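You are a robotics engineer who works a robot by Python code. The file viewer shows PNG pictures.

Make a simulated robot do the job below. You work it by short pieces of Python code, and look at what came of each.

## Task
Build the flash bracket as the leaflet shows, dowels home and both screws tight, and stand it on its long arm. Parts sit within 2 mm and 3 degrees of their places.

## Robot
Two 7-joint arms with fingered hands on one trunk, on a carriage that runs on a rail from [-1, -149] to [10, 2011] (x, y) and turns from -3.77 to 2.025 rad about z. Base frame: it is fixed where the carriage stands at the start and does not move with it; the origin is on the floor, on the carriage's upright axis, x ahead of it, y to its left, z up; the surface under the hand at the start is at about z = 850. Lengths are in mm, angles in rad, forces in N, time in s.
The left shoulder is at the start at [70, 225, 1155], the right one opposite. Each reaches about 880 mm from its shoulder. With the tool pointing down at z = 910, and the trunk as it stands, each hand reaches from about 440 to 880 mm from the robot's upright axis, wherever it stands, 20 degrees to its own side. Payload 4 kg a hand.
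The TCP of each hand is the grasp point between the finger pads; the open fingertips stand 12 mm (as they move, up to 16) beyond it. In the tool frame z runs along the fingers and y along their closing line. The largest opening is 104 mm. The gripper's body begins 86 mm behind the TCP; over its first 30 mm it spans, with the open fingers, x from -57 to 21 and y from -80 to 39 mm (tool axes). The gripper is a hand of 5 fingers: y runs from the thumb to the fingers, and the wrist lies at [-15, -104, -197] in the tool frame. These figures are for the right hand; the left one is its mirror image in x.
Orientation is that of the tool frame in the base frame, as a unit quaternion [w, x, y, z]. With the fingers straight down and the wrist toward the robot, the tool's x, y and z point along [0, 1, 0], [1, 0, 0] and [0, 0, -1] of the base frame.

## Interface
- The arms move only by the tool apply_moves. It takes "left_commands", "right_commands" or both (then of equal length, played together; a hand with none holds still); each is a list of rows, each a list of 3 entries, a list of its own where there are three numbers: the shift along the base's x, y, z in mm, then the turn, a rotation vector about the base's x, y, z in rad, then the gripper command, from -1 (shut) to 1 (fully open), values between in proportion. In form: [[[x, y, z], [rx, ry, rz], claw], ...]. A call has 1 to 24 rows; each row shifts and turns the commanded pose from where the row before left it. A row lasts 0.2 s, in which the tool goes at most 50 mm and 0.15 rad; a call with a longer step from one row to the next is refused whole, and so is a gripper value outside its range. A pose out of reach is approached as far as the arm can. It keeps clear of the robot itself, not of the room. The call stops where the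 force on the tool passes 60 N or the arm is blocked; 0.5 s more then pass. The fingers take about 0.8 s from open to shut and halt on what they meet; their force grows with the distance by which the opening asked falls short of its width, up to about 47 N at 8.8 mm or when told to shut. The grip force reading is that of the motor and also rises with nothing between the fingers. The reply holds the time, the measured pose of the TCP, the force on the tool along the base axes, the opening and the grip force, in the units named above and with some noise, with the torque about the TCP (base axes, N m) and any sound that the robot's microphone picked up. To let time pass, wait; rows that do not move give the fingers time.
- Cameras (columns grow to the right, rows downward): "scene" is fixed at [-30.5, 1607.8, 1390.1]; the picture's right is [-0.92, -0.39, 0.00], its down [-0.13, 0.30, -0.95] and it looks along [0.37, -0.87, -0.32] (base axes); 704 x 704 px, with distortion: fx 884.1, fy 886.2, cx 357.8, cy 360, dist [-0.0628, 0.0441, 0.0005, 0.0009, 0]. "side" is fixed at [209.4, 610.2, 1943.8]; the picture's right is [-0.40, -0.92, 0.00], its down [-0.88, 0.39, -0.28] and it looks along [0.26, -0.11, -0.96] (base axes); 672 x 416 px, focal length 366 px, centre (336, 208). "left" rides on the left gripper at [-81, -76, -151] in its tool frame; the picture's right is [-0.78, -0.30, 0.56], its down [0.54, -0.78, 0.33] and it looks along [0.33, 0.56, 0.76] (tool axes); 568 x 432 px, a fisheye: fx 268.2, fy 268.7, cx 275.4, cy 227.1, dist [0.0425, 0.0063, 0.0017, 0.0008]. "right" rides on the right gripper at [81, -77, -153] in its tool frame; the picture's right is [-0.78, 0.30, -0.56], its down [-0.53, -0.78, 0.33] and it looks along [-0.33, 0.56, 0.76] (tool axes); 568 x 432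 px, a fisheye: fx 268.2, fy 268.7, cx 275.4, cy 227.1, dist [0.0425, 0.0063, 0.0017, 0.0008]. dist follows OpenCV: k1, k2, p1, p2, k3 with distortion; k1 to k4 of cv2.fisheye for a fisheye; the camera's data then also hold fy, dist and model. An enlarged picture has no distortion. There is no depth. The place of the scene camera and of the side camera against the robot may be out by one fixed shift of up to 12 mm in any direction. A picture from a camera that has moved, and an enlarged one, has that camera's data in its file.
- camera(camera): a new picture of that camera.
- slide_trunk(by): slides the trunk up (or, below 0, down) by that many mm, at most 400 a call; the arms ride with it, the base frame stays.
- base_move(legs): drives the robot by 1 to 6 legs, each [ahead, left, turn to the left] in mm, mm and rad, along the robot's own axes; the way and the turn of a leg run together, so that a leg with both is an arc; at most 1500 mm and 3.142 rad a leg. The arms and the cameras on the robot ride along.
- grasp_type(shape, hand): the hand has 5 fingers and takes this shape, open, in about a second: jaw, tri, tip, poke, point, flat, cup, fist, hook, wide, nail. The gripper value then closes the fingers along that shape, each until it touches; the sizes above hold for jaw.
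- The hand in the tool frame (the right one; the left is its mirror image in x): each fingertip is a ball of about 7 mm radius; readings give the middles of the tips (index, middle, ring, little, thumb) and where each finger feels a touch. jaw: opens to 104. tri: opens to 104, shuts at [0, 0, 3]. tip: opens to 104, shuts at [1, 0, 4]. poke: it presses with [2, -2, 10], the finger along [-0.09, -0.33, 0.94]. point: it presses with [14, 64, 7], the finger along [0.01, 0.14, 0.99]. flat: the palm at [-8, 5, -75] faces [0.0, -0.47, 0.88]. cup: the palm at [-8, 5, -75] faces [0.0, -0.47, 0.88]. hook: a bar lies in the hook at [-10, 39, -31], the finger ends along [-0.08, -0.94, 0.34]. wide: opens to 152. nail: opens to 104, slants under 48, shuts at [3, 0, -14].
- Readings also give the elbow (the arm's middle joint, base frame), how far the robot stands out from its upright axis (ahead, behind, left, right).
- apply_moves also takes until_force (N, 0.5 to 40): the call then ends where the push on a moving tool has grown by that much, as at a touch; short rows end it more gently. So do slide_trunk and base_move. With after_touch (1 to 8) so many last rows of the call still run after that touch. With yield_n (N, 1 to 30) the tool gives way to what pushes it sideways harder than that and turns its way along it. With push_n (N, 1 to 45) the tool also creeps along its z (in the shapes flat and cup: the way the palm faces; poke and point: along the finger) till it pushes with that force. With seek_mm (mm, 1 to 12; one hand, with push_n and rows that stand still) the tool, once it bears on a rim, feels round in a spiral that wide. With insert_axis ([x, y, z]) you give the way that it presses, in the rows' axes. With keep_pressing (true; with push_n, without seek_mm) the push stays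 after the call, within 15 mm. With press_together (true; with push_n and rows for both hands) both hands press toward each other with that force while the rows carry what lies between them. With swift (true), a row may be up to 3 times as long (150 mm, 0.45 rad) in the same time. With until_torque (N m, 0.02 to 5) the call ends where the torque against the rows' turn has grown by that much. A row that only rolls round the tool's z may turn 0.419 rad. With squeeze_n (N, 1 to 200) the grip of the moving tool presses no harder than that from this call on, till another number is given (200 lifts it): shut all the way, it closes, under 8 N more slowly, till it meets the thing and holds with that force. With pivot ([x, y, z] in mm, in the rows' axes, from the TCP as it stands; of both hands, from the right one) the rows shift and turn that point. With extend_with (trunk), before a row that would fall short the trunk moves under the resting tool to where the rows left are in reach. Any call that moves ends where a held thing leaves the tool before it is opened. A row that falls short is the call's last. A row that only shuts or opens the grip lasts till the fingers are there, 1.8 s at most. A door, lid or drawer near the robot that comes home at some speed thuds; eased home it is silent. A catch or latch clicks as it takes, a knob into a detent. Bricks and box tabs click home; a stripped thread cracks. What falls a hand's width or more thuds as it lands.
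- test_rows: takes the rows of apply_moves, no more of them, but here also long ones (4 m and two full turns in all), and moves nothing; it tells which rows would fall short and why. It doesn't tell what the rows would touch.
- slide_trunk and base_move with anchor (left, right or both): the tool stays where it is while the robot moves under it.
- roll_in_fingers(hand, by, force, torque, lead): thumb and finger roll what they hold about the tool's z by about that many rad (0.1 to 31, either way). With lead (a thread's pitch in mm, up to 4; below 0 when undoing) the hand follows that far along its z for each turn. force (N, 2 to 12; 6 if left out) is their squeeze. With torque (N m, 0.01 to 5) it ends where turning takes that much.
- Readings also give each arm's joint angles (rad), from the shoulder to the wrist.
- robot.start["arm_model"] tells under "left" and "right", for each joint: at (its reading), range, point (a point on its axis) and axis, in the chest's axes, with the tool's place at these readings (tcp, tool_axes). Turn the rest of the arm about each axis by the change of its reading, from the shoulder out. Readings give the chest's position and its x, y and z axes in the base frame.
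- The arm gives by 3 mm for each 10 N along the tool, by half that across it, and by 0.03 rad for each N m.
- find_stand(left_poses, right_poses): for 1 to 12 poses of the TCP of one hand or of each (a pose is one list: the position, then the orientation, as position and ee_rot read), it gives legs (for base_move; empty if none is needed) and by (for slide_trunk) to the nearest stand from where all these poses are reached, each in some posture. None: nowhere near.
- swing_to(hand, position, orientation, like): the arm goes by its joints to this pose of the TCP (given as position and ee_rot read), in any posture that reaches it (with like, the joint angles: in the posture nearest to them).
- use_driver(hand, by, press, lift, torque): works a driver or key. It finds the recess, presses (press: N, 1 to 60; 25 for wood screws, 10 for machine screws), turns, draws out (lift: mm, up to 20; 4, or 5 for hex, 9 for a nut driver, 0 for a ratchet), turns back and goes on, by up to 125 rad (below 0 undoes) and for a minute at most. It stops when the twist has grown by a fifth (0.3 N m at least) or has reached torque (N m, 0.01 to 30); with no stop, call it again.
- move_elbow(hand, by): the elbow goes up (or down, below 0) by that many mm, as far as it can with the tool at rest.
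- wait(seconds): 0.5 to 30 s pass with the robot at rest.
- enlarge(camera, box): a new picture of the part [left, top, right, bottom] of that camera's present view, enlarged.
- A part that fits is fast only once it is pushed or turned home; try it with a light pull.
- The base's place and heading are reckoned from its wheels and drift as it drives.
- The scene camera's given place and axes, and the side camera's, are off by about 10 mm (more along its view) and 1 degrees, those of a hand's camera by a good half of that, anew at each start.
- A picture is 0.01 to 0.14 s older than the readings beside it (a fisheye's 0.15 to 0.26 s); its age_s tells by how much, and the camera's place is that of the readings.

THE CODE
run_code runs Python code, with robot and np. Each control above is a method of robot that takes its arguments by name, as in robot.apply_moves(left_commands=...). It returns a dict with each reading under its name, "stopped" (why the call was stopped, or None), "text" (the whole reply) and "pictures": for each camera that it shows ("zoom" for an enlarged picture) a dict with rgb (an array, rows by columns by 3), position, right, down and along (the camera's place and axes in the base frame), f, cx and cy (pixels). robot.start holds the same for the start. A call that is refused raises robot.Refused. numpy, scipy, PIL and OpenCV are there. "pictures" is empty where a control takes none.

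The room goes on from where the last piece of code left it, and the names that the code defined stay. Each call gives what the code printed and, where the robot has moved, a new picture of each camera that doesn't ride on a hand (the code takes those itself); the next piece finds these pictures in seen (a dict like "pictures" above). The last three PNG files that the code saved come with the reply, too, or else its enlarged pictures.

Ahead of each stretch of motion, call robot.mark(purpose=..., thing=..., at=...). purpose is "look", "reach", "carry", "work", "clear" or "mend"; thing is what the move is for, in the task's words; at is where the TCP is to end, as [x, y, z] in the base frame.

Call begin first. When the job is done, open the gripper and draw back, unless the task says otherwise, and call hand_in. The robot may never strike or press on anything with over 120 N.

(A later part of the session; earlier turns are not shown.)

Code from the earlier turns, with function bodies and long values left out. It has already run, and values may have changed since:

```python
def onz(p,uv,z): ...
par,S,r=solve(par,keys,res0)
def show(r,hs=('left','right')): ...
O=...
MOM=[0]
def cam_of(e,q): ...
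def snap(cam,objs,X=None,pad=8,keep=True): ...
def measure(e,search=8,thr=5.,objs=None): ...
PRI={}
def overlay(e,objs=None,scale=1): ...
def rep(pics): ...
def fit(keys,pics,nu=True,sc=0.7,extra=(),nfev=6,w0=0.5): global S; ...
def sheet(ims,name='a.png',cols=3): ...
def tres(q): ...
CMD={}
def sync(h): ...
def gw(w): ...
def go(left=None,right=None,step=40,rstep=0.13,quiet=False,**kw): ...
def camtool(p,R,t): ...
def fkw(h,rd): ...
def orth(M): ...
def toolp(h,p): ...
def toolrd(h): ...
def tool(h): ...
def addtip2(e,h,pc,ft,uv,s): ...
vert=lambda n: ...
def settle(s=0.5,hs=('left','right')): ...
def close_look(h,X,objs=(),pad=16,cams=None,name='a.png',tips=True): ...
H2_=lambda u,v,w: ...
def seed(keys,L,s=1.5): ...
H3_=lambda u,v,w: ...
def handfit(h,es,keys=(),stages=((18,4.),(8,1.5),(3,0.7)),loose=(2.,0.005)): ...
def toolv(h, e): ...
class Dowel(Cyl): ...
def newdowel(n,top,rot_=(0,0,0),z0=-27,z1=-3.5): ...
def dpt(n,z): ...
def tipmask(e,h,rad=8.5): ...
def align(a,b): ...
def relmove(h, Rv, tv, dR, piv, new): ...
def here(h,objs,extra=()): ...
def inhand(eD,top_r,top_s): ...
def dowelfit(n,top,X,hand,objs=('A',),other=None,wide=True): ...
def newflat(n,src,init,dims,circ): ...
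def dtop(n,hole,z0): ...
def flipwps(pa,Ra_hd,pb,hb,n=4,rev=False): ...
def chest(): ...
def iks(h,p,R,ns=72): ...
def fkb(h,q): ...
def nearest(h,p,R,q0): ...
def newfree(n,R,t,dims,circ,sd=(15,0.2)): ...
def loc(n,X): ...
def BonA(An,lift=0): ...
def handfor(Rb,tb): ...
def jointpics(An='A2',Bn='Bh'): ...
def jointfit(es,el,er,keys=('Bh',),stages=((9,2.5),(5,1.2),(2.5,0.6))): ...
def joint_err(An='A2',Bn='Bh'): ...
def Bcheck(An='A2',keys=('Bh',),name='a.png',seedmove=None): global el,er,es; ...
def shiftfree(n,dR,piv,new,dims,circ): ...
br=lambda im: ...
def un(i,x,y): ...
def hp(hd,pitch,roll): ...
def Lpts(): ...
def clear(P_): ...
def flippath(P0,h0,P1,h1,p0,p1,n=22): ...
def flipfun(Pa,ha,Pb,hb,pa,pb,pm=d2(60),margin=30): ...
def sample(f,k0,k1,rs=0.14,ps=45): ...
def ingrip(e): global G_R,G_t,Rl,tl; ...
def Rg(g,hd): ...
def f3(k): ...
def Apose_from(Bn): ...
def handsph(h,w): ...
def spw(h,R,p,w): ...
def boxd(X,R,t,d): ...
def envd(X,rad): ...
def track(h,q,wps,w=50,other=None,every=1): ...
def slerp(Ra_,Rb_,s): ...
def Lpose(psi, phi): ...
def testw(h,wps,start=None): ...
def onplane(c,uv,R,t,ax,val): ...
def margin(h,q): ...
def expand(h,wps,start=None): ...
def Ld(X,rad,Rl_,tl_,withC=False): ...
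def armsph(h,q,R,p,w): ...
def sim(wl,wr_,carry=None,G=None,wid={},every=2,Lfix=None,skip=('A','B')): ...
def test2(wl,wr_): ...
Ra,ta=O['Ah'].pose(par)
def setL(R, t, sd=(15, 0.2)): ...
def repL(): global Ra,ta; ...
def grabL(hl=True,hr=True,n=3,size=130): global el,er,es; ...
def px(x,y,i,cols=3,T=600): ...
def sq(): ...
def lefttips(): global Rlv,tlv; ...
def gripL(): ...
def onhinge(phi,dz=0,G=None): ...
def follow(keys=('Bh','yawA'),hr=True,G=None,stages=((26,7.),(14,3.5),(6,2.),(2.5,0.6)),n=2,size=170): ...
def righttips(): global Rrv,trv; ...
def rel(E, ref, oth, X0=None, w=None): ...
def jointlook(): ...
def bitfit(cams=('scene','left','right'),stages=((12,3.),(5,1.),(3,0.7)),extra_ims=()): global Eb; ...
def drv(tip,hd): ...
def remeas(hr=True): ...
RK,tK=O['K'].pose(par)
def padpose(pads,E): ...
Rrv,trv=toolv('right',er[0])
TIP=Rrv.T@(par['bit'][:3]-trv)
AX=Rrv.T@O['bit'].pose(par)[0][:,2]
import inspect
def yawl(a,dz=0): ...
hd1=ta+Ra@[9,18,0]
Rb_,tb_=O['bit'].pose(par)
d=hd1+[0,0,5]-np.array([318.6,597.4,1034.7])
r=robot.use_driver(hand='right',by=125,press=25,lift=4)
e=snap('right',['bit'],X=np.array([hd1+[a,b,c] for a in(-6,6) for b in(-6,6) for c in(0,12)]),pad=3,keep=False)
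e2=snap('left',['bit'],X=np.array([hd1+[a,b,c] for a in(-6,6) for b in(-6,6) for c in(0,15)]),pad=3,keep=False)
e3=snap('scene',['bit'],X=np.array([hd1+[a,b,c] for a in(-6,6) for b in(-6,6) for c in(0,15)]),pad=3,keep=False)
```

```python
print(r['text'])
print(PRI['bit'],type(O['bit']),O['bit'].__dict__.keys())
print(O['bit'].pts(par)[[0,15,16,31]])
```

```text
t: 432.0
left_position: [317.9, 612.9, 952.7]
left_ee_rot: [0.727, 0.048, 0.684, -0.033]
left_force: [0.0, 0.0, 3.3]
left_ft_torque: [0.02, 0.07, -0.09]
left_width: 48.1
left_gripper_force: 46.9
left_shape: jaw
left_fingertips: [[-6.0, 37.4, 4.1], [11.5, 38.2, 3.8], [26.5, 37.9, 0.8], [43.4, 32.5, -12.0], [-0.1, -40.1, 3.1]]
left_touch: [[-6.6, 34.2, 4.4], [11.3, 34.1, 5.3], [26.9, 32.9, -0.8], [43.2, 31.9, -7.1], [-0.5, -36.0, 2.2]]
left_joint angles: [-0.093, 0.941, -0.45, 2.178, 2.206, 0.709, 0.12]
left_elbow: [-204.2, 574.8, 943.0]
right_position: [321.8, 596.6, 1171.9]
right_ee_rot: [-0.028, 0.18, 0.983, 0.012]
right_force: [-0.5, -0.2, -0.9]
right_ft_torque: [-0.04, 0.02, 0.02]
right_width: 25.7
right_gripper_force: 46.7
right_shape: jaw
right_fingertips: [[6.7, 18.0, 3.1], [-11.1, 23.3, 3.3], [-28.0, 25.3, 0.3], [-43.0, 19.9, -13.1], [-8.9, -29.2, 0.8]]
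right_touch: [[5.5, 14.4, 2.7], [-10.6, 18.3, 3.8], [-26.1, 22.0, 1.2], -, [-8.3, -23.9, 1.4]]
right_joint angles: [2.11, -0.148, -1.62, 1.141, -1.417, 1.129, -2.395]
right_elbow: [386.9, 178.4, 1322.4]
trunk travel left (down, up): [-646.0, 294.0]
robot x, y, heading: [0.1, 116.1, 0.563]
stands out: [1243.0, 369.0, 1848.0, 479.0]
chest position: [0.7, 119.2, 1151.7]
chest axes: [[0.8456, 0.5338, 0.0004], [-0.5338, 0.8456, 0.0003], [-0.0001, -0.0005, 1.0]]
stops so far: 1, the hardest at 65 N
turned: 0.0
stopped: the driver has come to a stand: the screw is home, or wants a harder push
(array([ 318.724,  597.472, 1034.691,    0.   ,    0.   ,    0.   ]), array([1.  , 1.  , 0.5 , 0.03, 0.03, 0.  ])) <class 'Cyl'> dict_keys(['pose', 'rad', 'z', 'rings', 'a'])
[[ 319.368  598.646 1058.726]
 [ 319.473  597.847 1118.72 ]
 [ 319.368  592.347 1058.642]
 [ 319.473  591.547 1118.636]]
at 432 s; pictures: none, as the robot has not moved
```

```python
def setbit(tip,ax=None,sz=0.5):
    w=np.zeros(3) if ax is None else np.cross([0,0,1.],-np.array(ax))
    par['bit']=np.r_[tip,w];PRI['bit']=(par['bit'].copy(),np.array([2,2,sz,0.03,0.03,1e-4]))
follow();righttips()
setbit(ta+Ra@[9,18,0.5],Rrv@AX);bitfit()
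Rb_,tb_=O['bit'].pose(par);print('TIP',Rrv.T@(tb_-trv),'AX',Rrv.T@(-Rb_[:,2]))
```

```text
[('scene', 365, 0.1), ('side', 191, 0.76), ('left', 146, 0.17), ('left', 83, 0.12), ('right', 276, 0.24)]
yaw [0.111] gap [0.06] ta [ 313.598  613.584 1019.196] phi 0.24546955791157773 psi -9.86549214633034 v_z -0.00012405599378832784
 far [array([ 536.3,  610.4, 1000.3]), array([ 524.3,  541.4, 1000.2])] Bend [array([336.6, 645.1, 851.1]), array([324.6, 576.2, 851.1]), array([318.9, 648.2, 851.2]), array([306.9, 579.2, 851.2])]
left in L [ 7.341 -0.154 66.278] rot vs plan [-3.221 -3.581  1.442]
[[  8.927 -37.549  59.159]
 [  9.663 -38.801  76.619]
 [  7.616 -38.739  91.781]
 [ -3.788 -33.095 109.577]
 [ 12.707  39.701  66.921]]
[array([  9.4, -34.4,  58.6]), array([ 11.4, -34.8,  76.4]), array([  6.3, -33.7,  92.4]), array([  1.1, -32.8, 109.1]), array([11.6, 35.7, 66.5])]
sheet scale 0.8522727272727273
right in A [  11.071   15.777 -153.629] [[   7.764   -3.237 -151.172]
 [  26.214   -5.084 -150.096]
 [  14.213   46.103 -151.9  ]]
[('scene', 11, 0.48), ('left', 11, 1.17), ('right', 1, 1.93)]
[ 319.524  595.024 1018.654   -0.023   -0.042    0.   ] [0.203 0.275 0.5   0.006 0.004 0.   ] axis [-0.042  0.023  0.999]
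sheet scale 0.8522727272727273
TIP [ -6.572  -4.234 153.952] AX [-0.105 -0.021  0.994]
at 432 s; pictures: a.png
```

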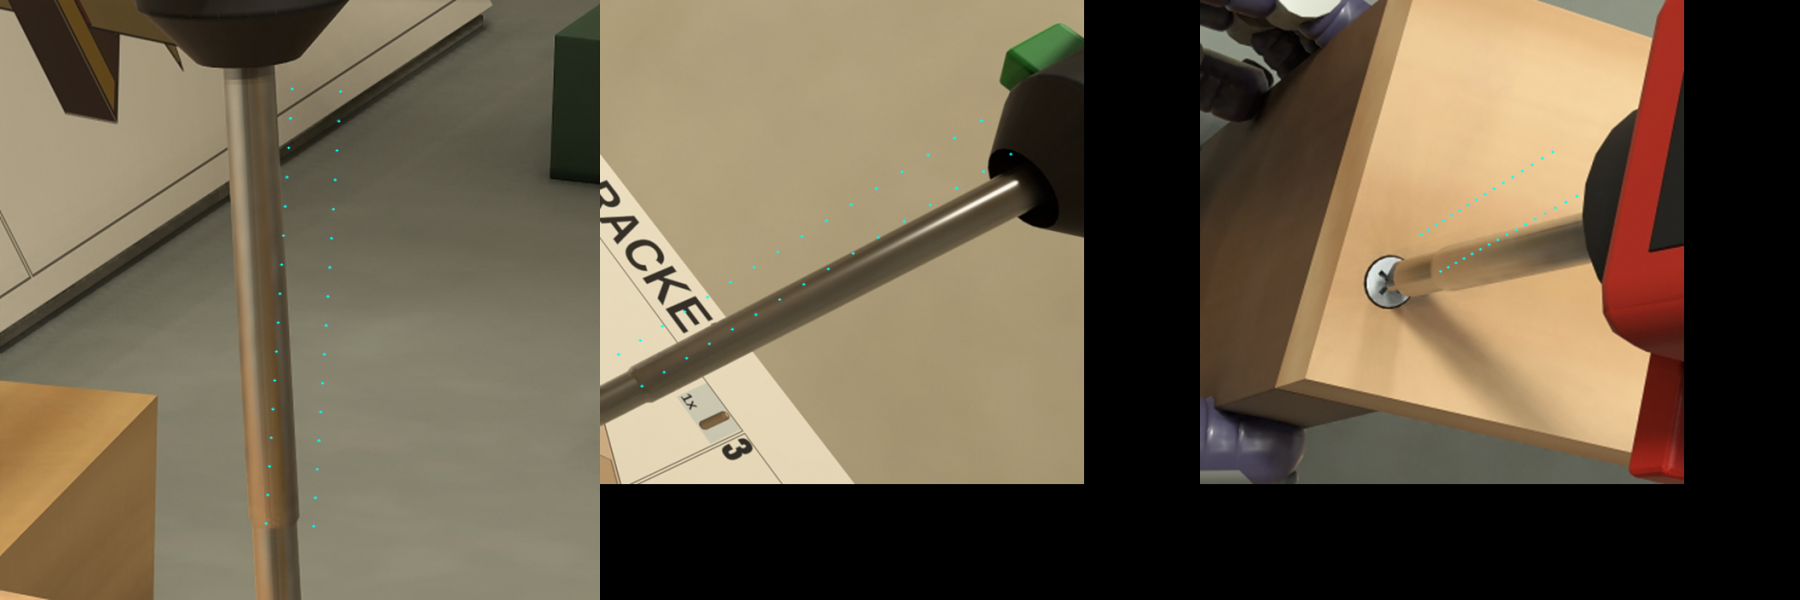

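```python
def setbit(tip,up=None,sz=0.5):
    w=np.zeros(3) if up is None else np.cross([0,0,1.],np.array(up))
    par['bit']=np.r_[tip,w];PRI['bit']=(par['bit'].copy(),np.array([2,2,sz,0.03,0.03,1e-4]))
setbit(ta+Ra@[9,18,0.5],Rrv@AX);bitfit(stages=((25,6.),(12,3.),(5,1.),(3,0.7)))
Rb_,tb_=O['bit'].pose(par);print('TIP',Rrv.T@(tb_-trv),'AX',Rrv.T@(Rb_[:,2]),'old',TIP,AX)
```

```text
[('scene', 17, 1.25), ('left', 32, 1.15), ('right', 10, 1.87)]
[ 320.884  594.476 1018.652    0.045    0.038   -0.   ] [0.158 0.155 0.5   0.003 0.003 0.   ] axis [ 0.038 -0.045  0.998]
sheet scale 0.8522727272727273
TIP [ -8.036  -4.263 153.869] AX [ 0.007 -0.014 -1.   ] old [ -9.441   0.49  155.099] [ 0.005  0.002 -1.   ]
at 432 s; pictures: a.png
```

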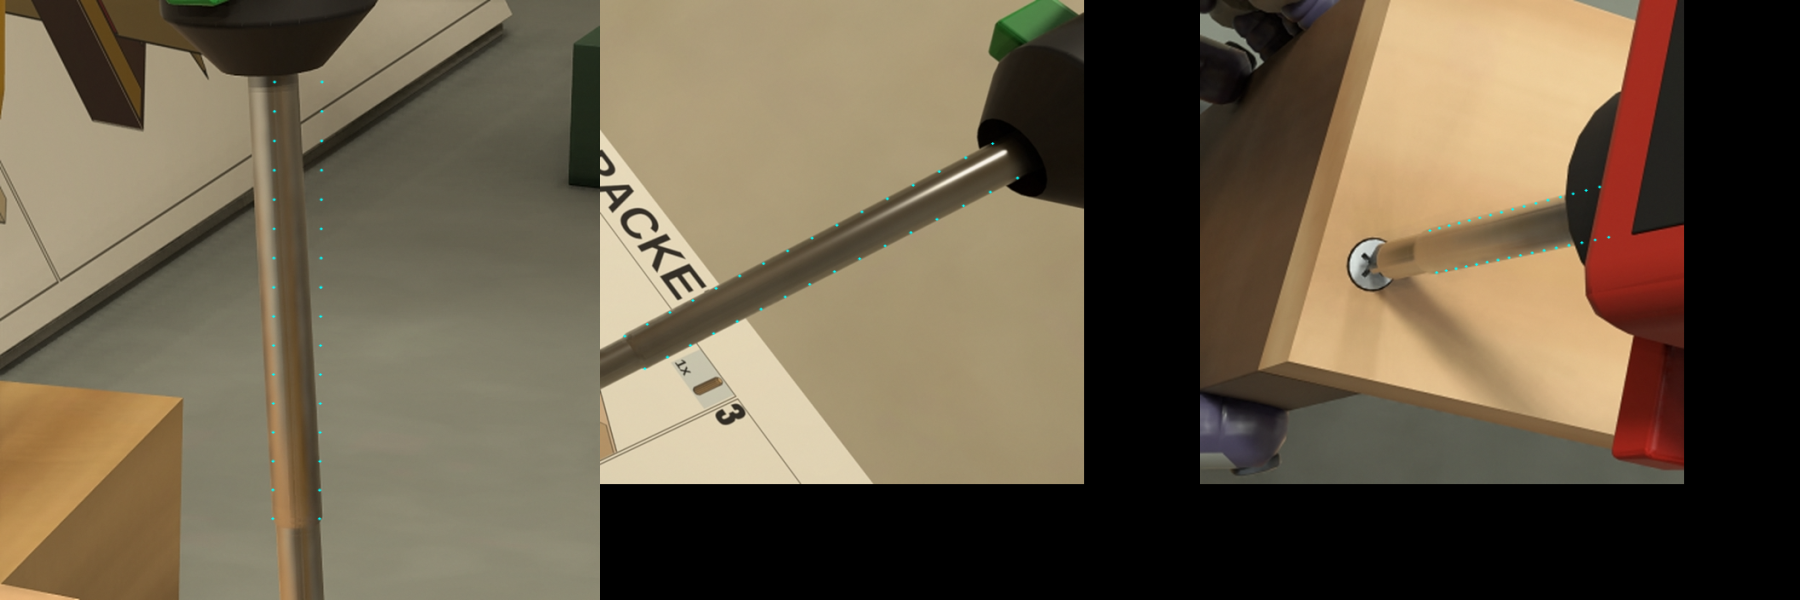

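```python
setbit(ta+Ra@[9,18,0.5],[0.08,-0.045,0.996]);bitfit(stages=((12,3.),(5,1.),(3,0.7)))
Rb_,tb_=O['bit'].pose(par);print('TIP',Rrv.T@(tb_-trv),'AX',Rrv.T@(Rb_[:,2]),'old',TIP,AX)
```

```text
[('scene', 32, 0.54), ('left', 32, 0.86), ('right', 10, 1.49)]
[ 319.042  594.11  1018.656    0.033    0.095    0.   ] [0.128 0.133 0.5   0.002 0.002 0.   ] axis [ 0.095 -0.033  0.995]
sheet scale 0.8522727272727273
TIP [ -6.446  -5.26  153.942] AX [-0.043  0.017 -0.999] old [ -9.441   0.49  155.099] [ 0.005  0.002 -1.   ]
at 432 s; pictures: a.png
```

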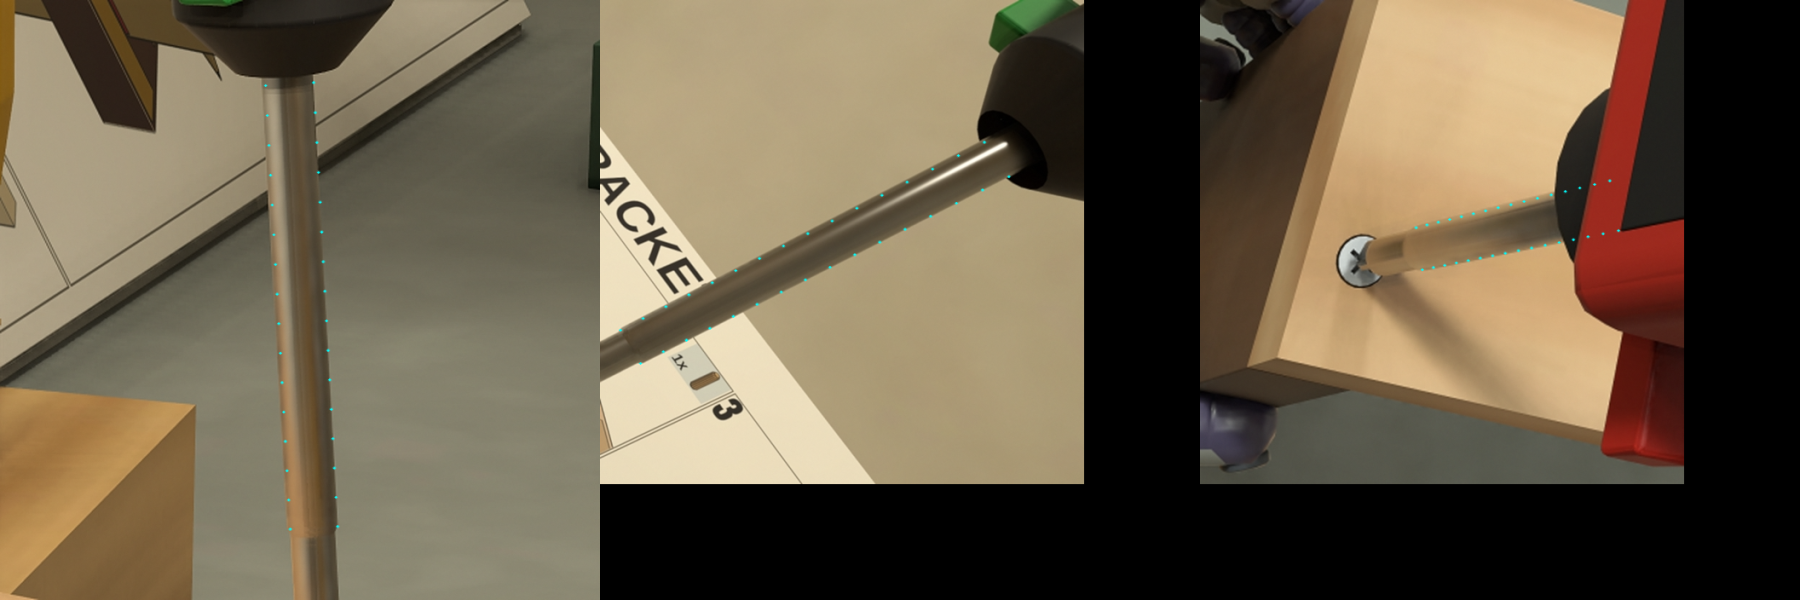

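```python
TIP=Rrv.T@(tb_-trv);AX=Rrv.T@Rb_[:,2];CMD['right']=(Rrv,trv)
hd1=ta+Ra@[9,18,0]
p1,R1=drv(hd1+[0,0,25],68)
robot.mark(purpose='clear',thing='driver, off the first screw',at=[float(x) for x in p1])
r=go(right=[(trv+[0,0,8],None,-1,1),(p1,R1,-1,2),(None,None,-1,3)])
X=np.array([hd1+[a,b,c] for a in(-5,5) for b in(-5,5) for c in(0,1)])
E3=[snap(c,['bit'],X=X,pad=3,keep=False) for c in('right','left','scene')]
setbit(hd1+[0,0,25]);bitfit()
sheet([x['p']['rgb'] for x in E3],'b.png',3)
```

```text
t 433.4 stopped: None
right [ 307.8  602.1 1194.5] y [0.373 0.928 0.019] z [ 0.047  0.001 -0.999] F [-0.1, 0.6, -3.5] T [-0.01, 0.03, -0.02] w 25.6 g 47.0 q [2.185, -0.239, -1.62, 1.047, -1.419, 1.213, -2.412] elb [351.1, 193.7, 1336.2]
left_mean force: [0.44, -0.81, 4.93] | left_touch: [[-5.2, 34.0, 4.2], [11.2, 33.9, 4.5], [27.4, 32.6, -0.8], [43.3, 32.3, -6.5], [-0.4, -35.5, 2.5]] | right_mean force: [-0.19, 0.12, -3.12] | right_touch: [[4.9, 13.1, 3.3], [-10.6, 18.3, 3.6], [-26.4, 23.2, 1.1], -, [-10.3, -25.4, 0.2]] | right joints allow a turn about the tool's z of: [0.175, -0.349] | stops so far: 1, the hardest at 65 N
right off cmd [-0.89  -0.629 -0.574] [ 0.001 -0.004 -0.002]
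[('scene', 32, 0.4), ('left', 32, 1.53), ('right', 4, 2.56)]
[ 319.3    594.076 1044.155   -0.007    0.003   -0.   ] [0.116 0.143 0.5   0.003 0.002 0.   ] axis [0.003 0.007 1.   ]
sheet scale 0.8522727272727273
sheet scale 0.8522727272727273
at 433 s; pictures: scene, side, a.png, b.png
```

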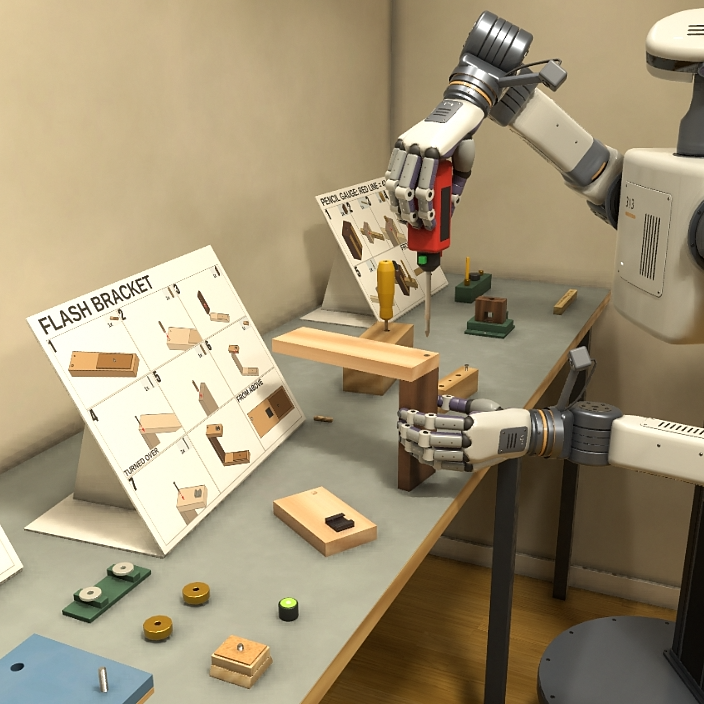

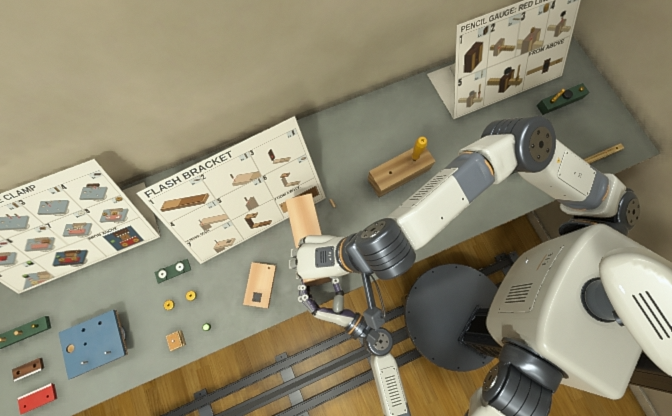

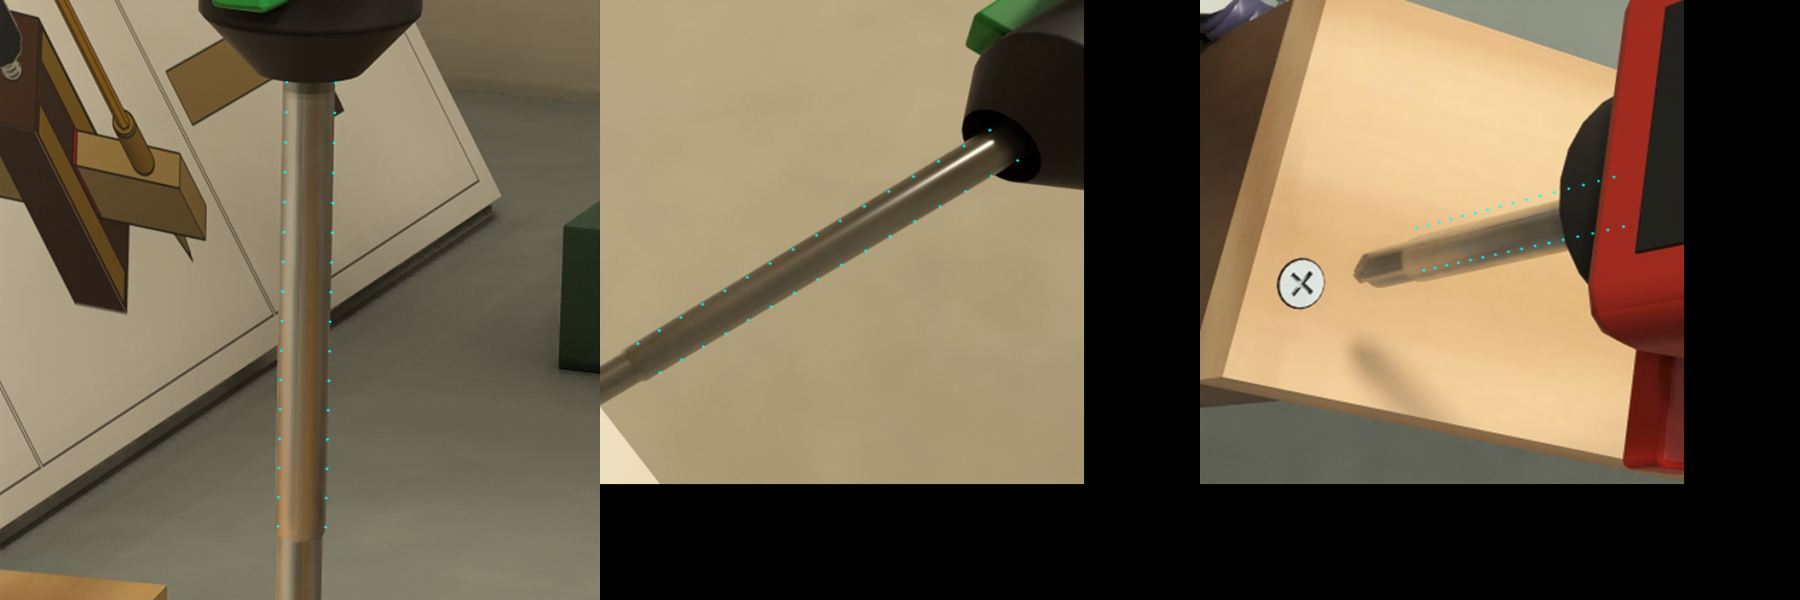

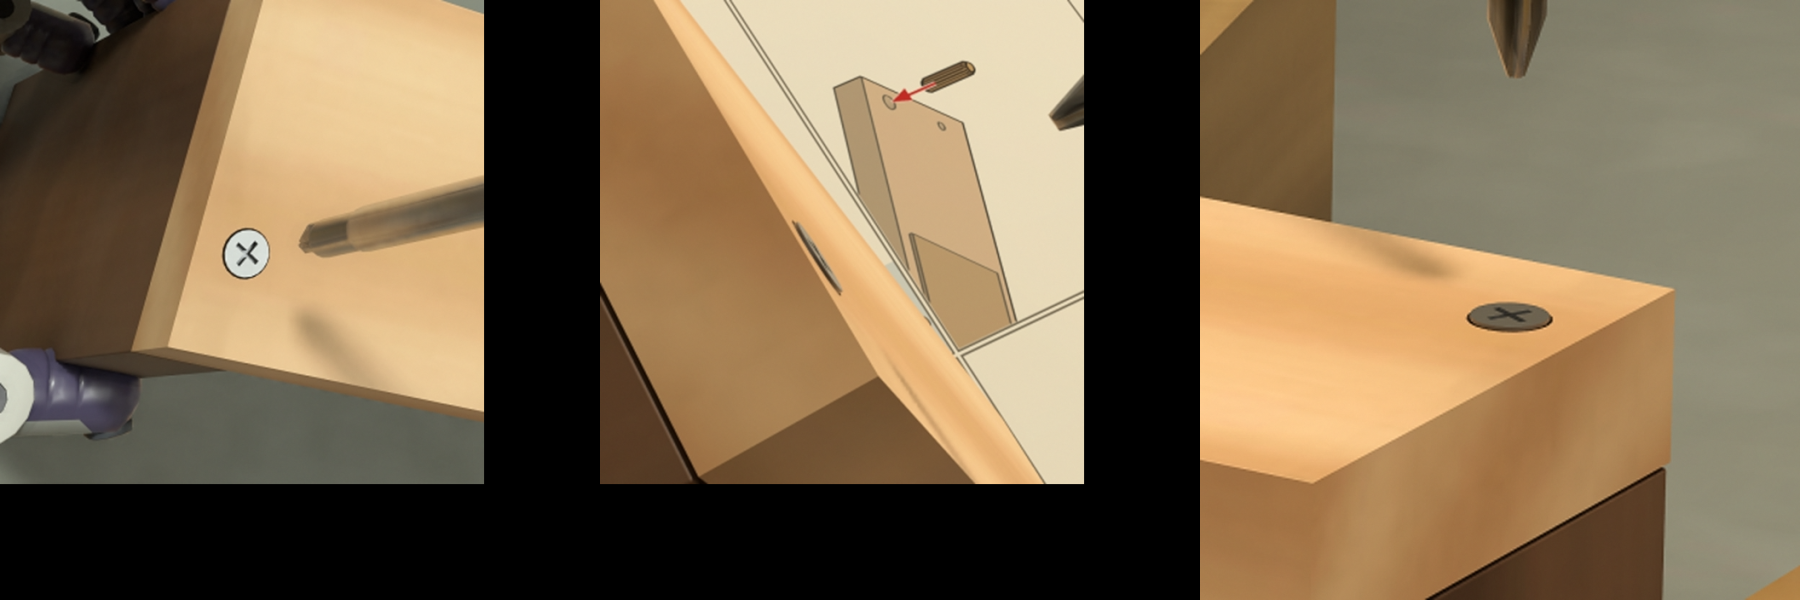

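```python
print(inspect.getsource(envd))
print(O['K'].__dict__.keys(),par['K'],PRI['K'])
eK=[snap('side',['K'],pad=10),snap('scene',['K'],pad=10)]
for s_,sc_ in((8,2.),(3,0.7)):
    for e in eK: measure(e,s_)
    fit(['K'],eK,nu=False,sc=sc_,nfev=3)
rep(eK);print(par['K']);RK,tK=O['K'].pose(par);print(RK,tK,getattr(O['K'],'circ',None),getattr(O['K'],'dims',None))
sheet([overlay(e) for e in eK],'a.png',2)
```

```text
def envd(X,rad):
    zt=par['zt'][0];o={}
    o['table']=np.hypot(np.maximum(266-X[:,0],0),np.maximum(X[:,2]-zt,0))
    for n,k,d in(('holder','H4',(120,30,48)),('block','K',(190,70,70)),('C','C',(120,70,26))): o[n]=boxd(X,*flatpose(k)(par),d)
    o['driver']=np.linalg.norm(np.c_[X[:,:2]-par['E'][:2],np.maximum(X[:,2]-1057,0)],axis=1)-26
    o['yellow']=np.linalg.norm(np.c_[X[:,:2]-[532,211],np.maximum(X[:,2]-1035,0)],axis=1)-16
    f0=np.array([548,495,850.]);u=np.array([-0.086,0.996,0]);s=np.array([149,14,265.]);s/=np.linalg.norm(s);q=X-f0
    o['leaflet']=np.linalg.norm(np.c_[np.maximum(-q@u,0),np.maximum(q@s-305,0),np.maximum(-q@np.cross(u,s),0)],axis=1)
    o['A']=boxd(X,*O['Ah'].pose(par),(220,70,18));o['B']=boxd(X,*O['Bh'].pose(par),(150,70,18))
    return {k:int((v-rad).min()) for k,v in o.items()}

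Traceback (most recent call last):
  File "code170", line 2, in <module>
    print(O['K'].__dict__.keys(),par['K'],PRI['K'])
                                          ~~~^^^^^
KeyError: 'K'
at 433 s; pictures: none, as the robot has not moved
```

```python
print(O['K'].__dict__,par['K'])
eK=[snap('side',['K'],pad=10),snap('scene',['K'],pad=10)]
for s_,sc_ in((8,2.),(3,0.7)):
    for e in eK: measure(e,s_)
    fit(['K'],eK,nu=False,sc=sc_,nfev=3)
rep(eK);print(par['K']);RK,tK=O['K'].pose(par);print(RK,tK)
sheet([overlay(e) for e in eK],'a.png',2)
```

```text
[ 0.,  1.,  0.],
       [ 0.,  1.,  0.],
       [ 0.,  1.,  0.],
       [ 0.,  1.,  0.],
       [ 0.,  1.,  0.],
       [ 0.,  1.,  0.],
       [ 0.,  1.,  0.],
       [ 0.,  1.,  0.],
       [ 0.,  1.,  0.],
       [ 0.,  1.,  0.],
       [ 0.,  1.,  0.],
       [ 0.,  1.,  0.],
       [ 0.,  1.,  0.],
       [ 0.,  1.,  0.],
       [ 0.,  1.,  0.],
       [ 0.,  1.,  0.],
       [ 0.,  1.,  0.],
       [ 0.,  1.,  0.],
       [ 0.,  1.,  0.],
       [ 0.,  1.,  0.],
       [ 0.,  1.,  0.],
       [ 0.,  1.,  0.],
       [ 0.,  1.,  0.],
       [-1., -0., -0.],
       [-1., -0., -0.],
       [-1., -0., -0.],
       [-1., -0., -0.],
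       [-1., -0., -0.],
       [-1., -0., -0.],
       [-1., -0., -0.],
       [-1., -0., -0.],
       [-1., -0., -0.],
       [-1., -0., -0.],
       [-1., -0., -0.],
       [-1., -0., -0.],
       [-1., -0., -0.],
       [-1., -0., -0.],
       [-1., -0., -0.],
       [-1., -0., -0.],
       [-1., -0., -0.],
       [-1., -0., -0.],
       [-1., -0., -0.],
       [-1., -0., -0.],
       [-1., -0., -0.],
       [-1., -0., -0.],
       [ 1.,  0.,  0.],
       [ 1.,  0.,  0.],
       [ 1.,  0.,  0.],
       [ 1.,  0.,  0.],
       [ 1.,  0.,  0.],
       [ 1.,  0.,  0.],
       [ 1.,  0.,  0.],
       [ 1.,  0.,  0.],
       [ 1.,  0.,  0.],
       [ 1.,  0.,  0.],
       [ 1.,  0.,  0.],
       [ 1.,  0.,  0.],
       [ 1.,  0.,  0.],
       [ 1.,  0.,  0.],
       [ 1.,  0.,  0.],
       [ 1.,  0.,  0.],
       [ 1.,  0.,  0.],
       [ 1.,  0.,  0.],
       [ 1.,  0.,  0.],
       [ 1.,  0.,  0.],
       [ 1.,  0.,  0.],
       [ 1.,  0.,  0.],
       [-1., -0., -0.],
       [-1., -0., -0.],
       [-1., -0., -0.],
       [-1., -0., -0.],
       [-1., -0., -0.],
       [-1., -0., -0.],
       [-1., -0., -0.],
       [-1., -0., -0.],
       [-1., -0., -0.],
       [-1., -0., -0.],
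       [-1., -0., -0.],
       [-1., -0., -0.],
       [-1., -0., -0.],
       [-1., -0., -0.],
       [-1., -0., -0.],
       [-1., -0., -0.],
       [-1., -0., -0.],
       [-1., -0., -0.],
       [-1., -0., -0.],
       [-1., -0., -0.],
       [-1., -0., -0.],
       [-1., -0., -0.],
       [ 1.,  0.,  0.],
       [ 1.,  0.,  0.],
       [ 1.,  0.,  0.],
       [ 1.,  0.,  0.],
       [ 1.,  0.,  0.],
       [ 1.,  0.,  0.],
       [ 1.,  0.,  0.],
       [ 1.,  0.,  0.],
       [ 1.,  0.,  0.],
       [ 1.,  0.,  0.],
       [ 1.,  0.,  0.],
       [ 1.,  0.,  0.],
       [ 1.,  0.,  0.],
       [ 1.,  0.,  0.],
       [ 1.,  0.,  0.],
       [ 1.,  0.,  0.],
       [ 1.,  0.,  0.],
       [ 1.,  0.,  0.],
       [ 1.,  0.,  0.],
       [ 1.,  0.,  0.],
       [ 1.,  0.,  0.],
       [ 1.,  0.,  0.]]), 'N2': array([[-0., -0., -1.],
       [-0., -0., -1.],
       [-0., -0., -1.],
       [-0., -0., -1.],
       [-0., -0., -1.],
       [-0., -0., -1.],
       [-0., -0., -1.],
       [-0., -0., -1.],
       [-0., -0., -1.],
       [-0., -0., -1.],
       [-0., -0., -1.],
       [-0., -0., -1.],
       [-0., -0., -1.],
       [-0., -0., -1.],
       [-0., -0., -1.],
       [-0., -0., -1.],
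       [-0., -0., -1.],
       [-0., -0., -1.],
       [-0., -0., -1.],
       [-0., -0., -1.],
       [-0., -0., -1.],
       [-0., -0., -1.],
       [-0., -0., -1.],
       [-0., -0., -1.],
       [-0., -0., -1.],
       [-0., -0., -1.],
       [-0., -0., -1.],
       [-0., -0., -1.],
       [-0., -0., -1.],
       [-0., -0., -1.],
       [-0., -0., -1.],
       [ 0.,  0.,  1.],
       [ 0.,  0.,  1.],
       [ 0.,  0.,  1.],
       [ 0.,  0.,  1.],
       [ 0.,  0.,  1.],
       [ 0.,  0.,  1.],
       [ 0.,  0.,  1.],
       [ 0.,  0.,  1.],
       [ 0.,  0.,  1.],
       [ 0.,  0.,  1.],
       [ 0.,  0.,  1.],
       [ 0.,  0.,  1.],
       [ 0.,  0.,  1.],
       [ 0.,  0.,  1.],
       [ 0.,  0.,  1.],
       [ 0.,  0.,  1.],
       [ 0.,  0.,  1.],
       [ 0.,  0.,  1.],
       [ 0.,  0.,  1.],
       [ 0.,  0.,  1.],
       [ 0.,  0.,  1.],
       [ 0.,  0.,  1.],
       [ 0.,  0.,  1.],
       [ 0.,  0.,  1.],
       [ 0.,  0.,  1.],
       [ 0.,  0.,  1.],
       [ 0.,  0.,  1.],
       [ 0.,  0.,  1.],
       [ 0.,  0.,  1.],
       [ 0.,  0.,  1.],
       [ 0.,  0.,  1.],
       [-0., -0., -1.],
       [-0., -0., -1.],
       [-0., -0., -1.],
       [-0., -0., -1.],
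       [-0., -0., -1.],
       [-0., -0., -1.],
       [-0., -0., -1.],
       [-0., -0., -1.],
       [-0., -0., -1.],
       [-0., -0., -1.],
       [-0., -0., -1.],
       [-0., -0., -1.],
       [-0., -0., -1.],
       [-0., -0., -1.],
       [-0., -0., -1.],
       [-0., -0., -1.],
       [-0., -0., -1.],
       [-0., -0., -1.],
       [-0., -0., -1.],
       [-0., -0., -1.],
       [-0., -0., -1.],
       [-0., -0., -1.],
       [-0., -0., -1.],
       [-0., -0., -1.],
       [-0., -0., -1.],
       [-0., -0., -1.],
       [-0., -0., -1.],
       [-0., -0., -1.],
       [-0., -0., -1.],
       [-0., -0., -1.],
       [-0., -0., -1.],
       [ 0.,  0.,  1.],
       [ 0.,  0.,  1.],
       [ 0.,  0.,  1.],
       [ 0.,  0.,  1.],
       [ 0.,  0.,  1.],
       [ 0.,  0.,  1.],
       [ 0.,  0.,  1.],
       [ 0.,  0.,  1.],
       [ 0.,  0.,  1.],
       [ 0.,  0.,  1.],
       [ 0.,  0.,  1.],
       [ 0.,  0.,  1.],
       [ 0.,  0.,  1.],
       [ 0.,  0.,  1.],
       [ 0.,  0.,  1.],
       [ 0.,  0.,  1.],
       [ 0.,  0.,  1.],
       [ 0.,  0.,  1.],
       [ 0.,  0.,  1.],
       [ 0.,  0.,  1.],
       [ 0.,  0.,  1.],
       [ 0.,  0.,  1.],
       [ 0.,  0.,  1.],
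       [ 0.,  0.,  1.],
       [ 0.,  0.,  1.],
       [ 0.,  0.,  1.],
       [ 0.,  0.,  1.],
       [ 0.,  0.,  1.],
       [ 0.,  0.,  1.],
       [ 0.,  0.,  1.],
       [ 0.,  0.,  1.],
       [-0., -0., -1.],
       [-0., -0., -1.],
       [-0., -0., -1.],
       [-0., -0., -1.],
       [-0., -0., -1.],
       [-0., -0., -1.],
       [-0., -0., -1.],
       [-0., -0., -1.],
       [-0., -0., -1.],
       [-0., -0., -1.],
       [-0., -0., -1.],
       [ 0.,  0.,  1.],
       [ 0.,  0.,  1.],
       [ 0.,  0.,  1.],
       [ 0.,  0.,  1.],
       [ 0.,  0.,  1.],
       [ 0.,  0.,  1.],
       [ 0.,  0.,  1.],
       [ 0.,  0.,  1.],
       [ 0.,  0.,  1.],
       [ 0.,  0.,  1.],
       [ 0.,  0.,  1.],
       [-0., -0., -1.],
       [-0., -0., -1.],
       [-0., -0., -1.],
       [-0., -0., -1.],
       [-0., -0., -1.],
       [-0., -0., -1.],
       [-0., -0., -1.],
       [-0., -0., -1.],
       [-0., -0., -1.],
       [-0., -0., -1.],
       [-0., -0., -1.],
       [ 0.,  0.,  1.],
       [ 0.,  0.,  1.],
       [ 0.,  0.,  1.],
       [ 0.,  0.,  1.],
       [ 0.,  0.,  1.],
       [ 0.,  0.,  1.],
       [ 0.,  0.,  1.],
       [ 0.,  0.,  1.],
       [ 0.,  0.,  1.],
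       [ 0.,  0.,  1.],
       [ 0.,  0.,  1.],
       [-0., -1., -0.],
       [-0., -1., -0.],
       [-0., -1., -0.],
       [-0., -1., -0.],
       [-0., -1., -0.],
       [-0., -1., -0.],
       [-0., -1., -0.],
       [-0., -1., -0.],
       [-0., -1., -0.],
       [-0., -1., -0.],
       [-0., -1., -0.],
       [ 0.,  1.,  0.],
       [ 0.,  1.,  0.],
       [ 0.,  1.,  0.],
       [ 0.,  1.,  0.],
       [ 0.,  1.,  0.],
       [ 0.,  1.,  0.],
       [ 0.,  1.,  0.],
       [ 0.,  1.,  0.],
       [ 0.,  1.,  0.],
       [ 0.,  1.,  0.],
       [ 0.,  1.,  0.],
       [-0., -1., -0.],
       [-0., -1., -0.],
       [-0., -1., -0.],
       [-0., -1., -0.],
       [-0., -1., -0.],
       [-0., -1., -0.],
       [-0., -1., -0.],
       [-0., -1., -0.],
       [-0., -1., -0.],
       [-0., -1., -0.],
       [-0., -1., -0.],
       [ 0.,  1.,  0.],
       [ 0.,  1.,  0.],
       [ 0.,  1.,  0.],
       [ 0.,  1.,  0.],
       [ 0.,  1.,  0.],
       [ 0.,  1.,  0.],
       [ 0.,  1.,  0.],
       [ 0.,  1.,  0.],
       [ 0.,  1.,  0.],
       [ 0.,  1.,  0.],
       [ 0.,  1.,  0.]]), 'Cp': array([], shape=(0, 3), dtype=float64)} [517.76  347.     -1.471]
[('side', 144, 0.42), ('scene', 92, 0.39)]
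[517.906 346.934  -1.473]
[[ 0.097  0.995  0.   ]
 [-0.995  0.097  0.   ]
 [ 0.     0.     1.   ]] [517.906 346.934 850.551]
at 433 s; pictures: a.png
```

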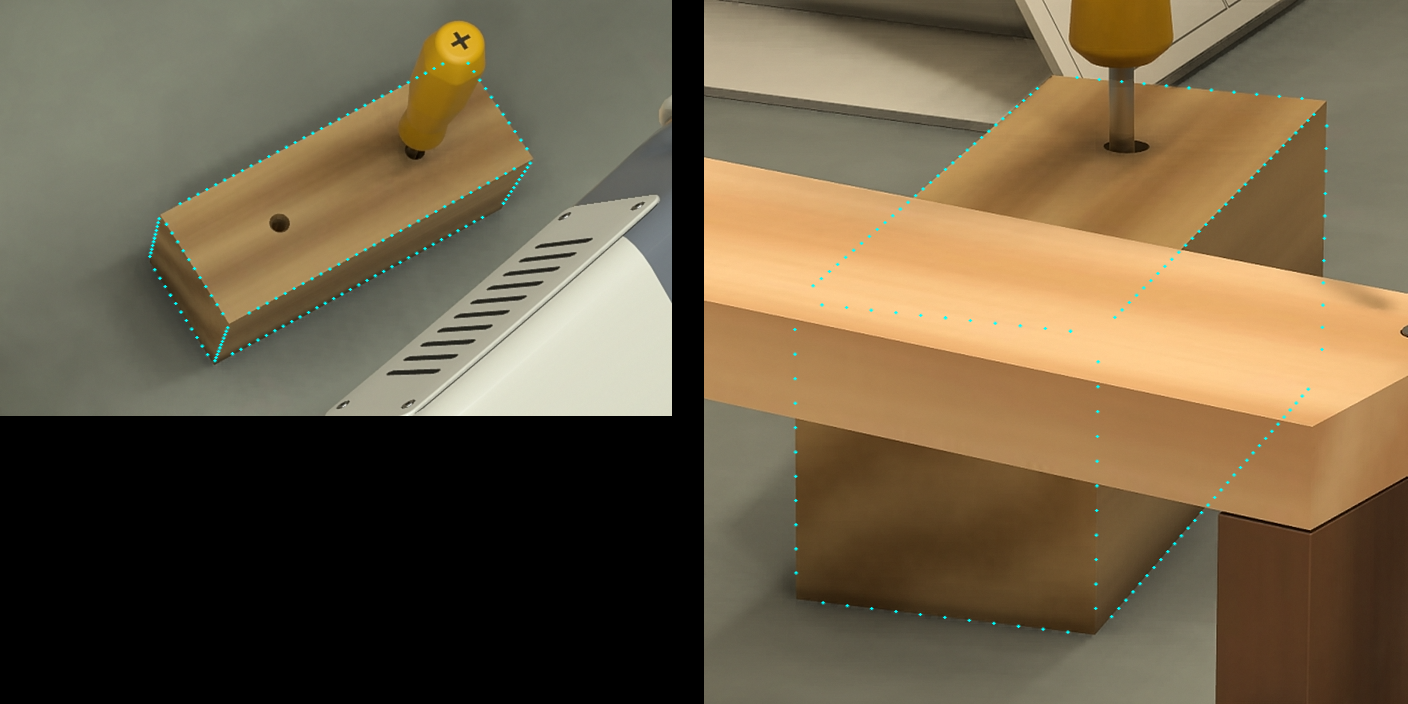

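```python
follow();righttips();setbit(trv+Rrv@TIP,Rrv@AX);bitfit()
Rb_,tb_=O['bit'].pose(par);TIP=Rrv.T@(tb_-trv);AX=Rrv.T@Rb_[:,2];print(TIP,AX)
holeK=np.array([523.3,293.5,920.6])
print(onz(eK[0],(279*672/672,223),920.6) if False else '')
wr=[(*drv([345,520,1048],58),-1,2),(*drv([410,420,1030],35),-1,4),(*drv([490,325,985],5),-1,4),(*drv(holeK+[0,0,30],-8),-1,3),(*drv(holeK+[0,0,12],-8),-1,2),(None,None,-1,3)]
test2(None,wr)
_=sim(None,wr+[(*drv(holeK+[0,0,-66],-8),-1,3),(None,None,0.3,1)],wid={'left':70,'right':42},every=3,skip=('driver',))
```

```text
[('scene', 366, 0.1), ('side', 155, 0.98), ('left', 145, 0.19), ('left', 83, 0.12), ('right', 237, 0.19)]
yaw [0.069] gap [0.06] ta [ 313.572  613.555 1019.183] phi 0.22283175510626627 psi -9.626023303926047 v_z 0.0005017722959705824
 far [array([ 536.3,  611.3, 1000.3]), array([ 524.5,  542.3, 1000.3])] Bend [array([336.5, 645.1, 851.1]), array([324.8, 576.1, 851.1]), array([318.8, 648.1, 851.2]), array([307.1, 579.1, 851.2])]
left in L [ 7.347 -0.165 66.165] rot vs plan [-3.147 -3.7    1.516]
[[  7.968 -37.839  60.85 ]
 [  9.738 -38.824  76.448]
 [  7.382 -38.891  92.635]
 [ -3.654 -33.18  109.441]
 [ 12.663  39.696  66.852]]
[array([  9.3, -34.2,  59.9]), array([ 10.7, -34.6,  76.2]), array([  6.5, -33.4,  92.7]), array([  1.8, -33.3, 109. ]), array([11.8, 35.1, 66.5])]
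sheet scale 0.8522727272727273
right in A [  -5.065   12.557 -177.297] [[  -7.604   -6.493 -174.274]
 [   9.638   -7.964 -174.14 ]
 [   0.157   43.348 -175.923]]
[('scene', 32, 0.51), ('left', 32, 1.35), ('right', 10, 1.32)]
[ 319.309  594.103 1042.966   -0.005    0.003   -0.   ] [0.121 0.132 0.5   0.002 0.002 0.   ] axis [0.003 0.005 1.   ]
sheet scale 0.8522727272727273
[ -6.881  -6.141 153.943] [-0.049  0.028 -0.998]

18 rows: every row is in reach
3 hands 217 Lmin z 1.0
    r [ 351.  505. 1197.] [ 2.3   0.03 -1.69  1.45 -1.46  1.29 -2.04] e0 elb [ 391.  112. 1376.] L (170, 192) {}
6 hands 259 Lmin z 1.0
    r [ 403.  433. 1184.] [ 2.36  0.19 -1.79  1.64 -1.47  1.38 -1.77] e0 elb [ 407.   58. 1388.] L (183, 228) {}
9 hands 296 Lmin z 1.0
    r [ 469.  363. 1150.] [ 2.38  0.3  -1.93  1.75 -1.5   1.49 -1.48] e0 elb [ 422.   21. 1385.] L (204, 278) {}
12 hands 324 Lmin z 1.0
    r [ 515.  318. 1116.] [ 2.35  0.36 -2.05  1.77 -1.52  1.54 -1.29] e0 elb [ 434.    7. 1374.] L (231, 298) {}
15 hands 315 Lmin z 1.0
    r [ 527.  307. 1086.] [ 2.32  0.36 -2.09  1.79 -1.55  1.54 -1.21] e0 elb [ 443.    9. 1364.] L (227, 286) {}
18 hands 315 Lmin z 1.0
    r [ 527.  307. 1086.] [ 2.32  0.36 -2.09  1.79 -1.55  1.54 -1.21] e0 elb [ 443.    9. 1364.] L (227, 286) {}
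21 hands 258 Lmin z 1.0
    r [ 527.  307. 1008.] [ 2.2   0.34 -2.17  1.86 -1.66  1.45 -1.06] e0 elb [ 460.   28. 1335.] L (168, 235) {'yellow': 29}
22 hands 258 Lmin z 1.0
    r [ 527.  307. 1008.] [ 2.2   0.34 -2.17  1.86 -1.66  1.45 -1.06] e0 elb [ 460.   28. 1335.] L (168, 235) {'yellow': 29}
at 433 s; pictures: scene, side, a.png
```

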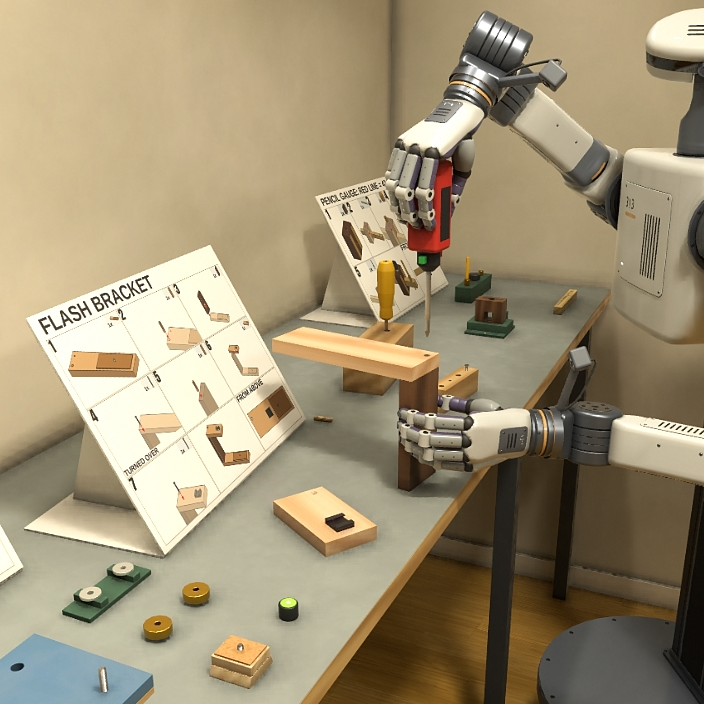

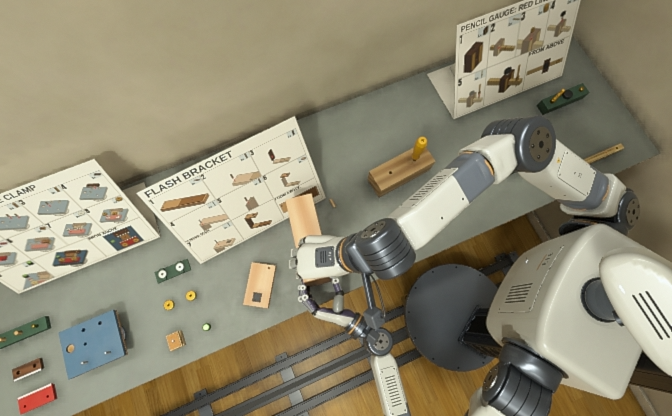

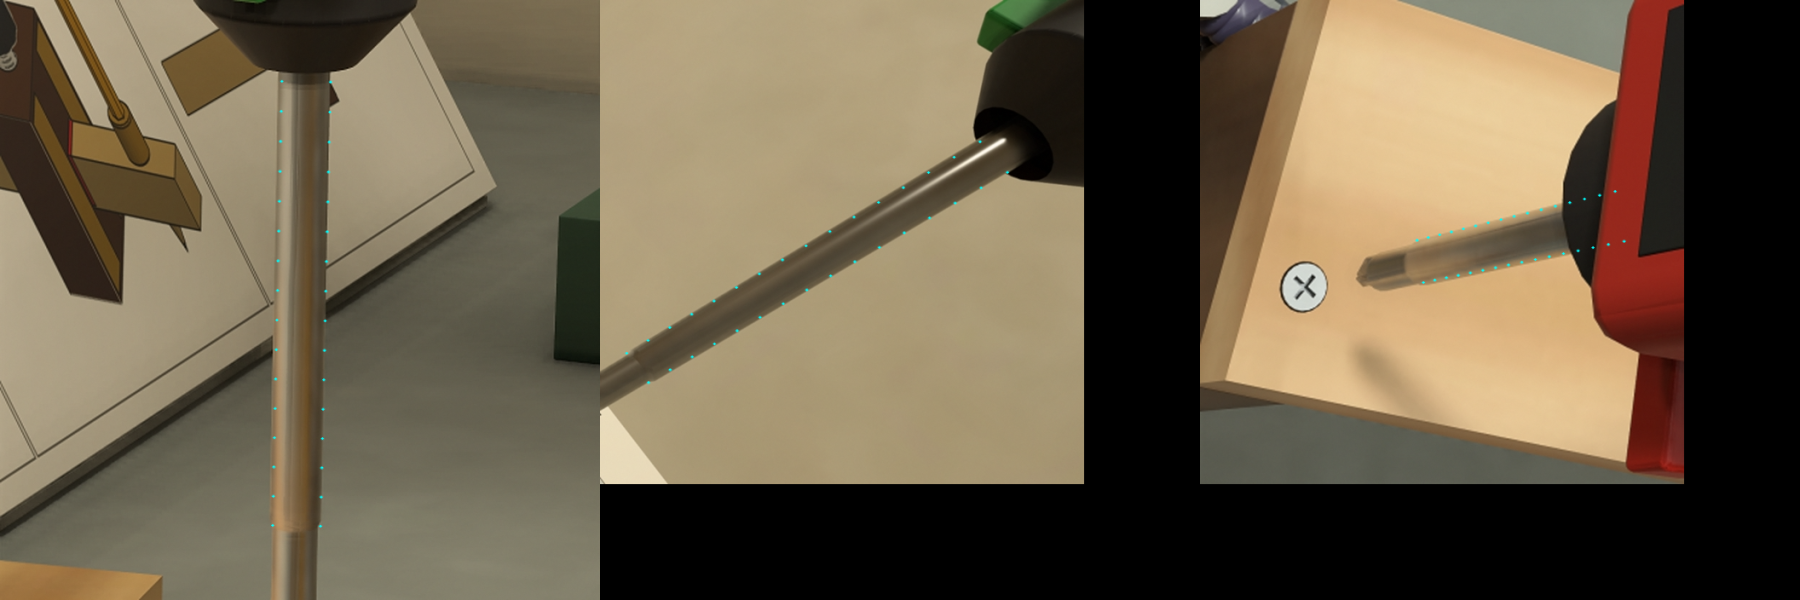

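```python
import cv2
from PIL import Image
hd1=ta+Ra@[9,18,0]
X=np.array([hd1+[a,b,c] for a in(-5,5) for b in(-5,5) for c in(0,1)])
out=[]
for c in('left','scene','right'):
    e=snap(c,['bit'],X=X,pad=3,keep=False);im=e['p']['rgb'];cm=cam_of(e,par) if False else None
    h_,w_=im.shape[:2];cx,cy=w_//2,h_//2;s=70
    crop=im[cy-s:cy+s,cx-s:cx+s];out.append(cv2.resize(crop,(600,600),interpolation=cv2.INTER_CUBIC))
    p=e['p'];print(c,im.shape,p['f']/np.linalg.norm(p['position']-hd1),'px/mm; elev',np.degrees(np.arcsin((p['position']-hd1)[2]/np.linalg.norm(p['position']-hd1))))
Image.fromarray(np.hstack(out)).save('a.png')
```

```text
left (568, 568, 3) 12.5565563253466 px/mm; elev 0.455988344099021
scene (704, 704, 3) 11.963663447460139 px/mm; elev 19.083672354163685
right (568, 568, 3) 6.078667481769655 px/mm; elev 68.50821186100376
at 433 s; pictures: a.png
```

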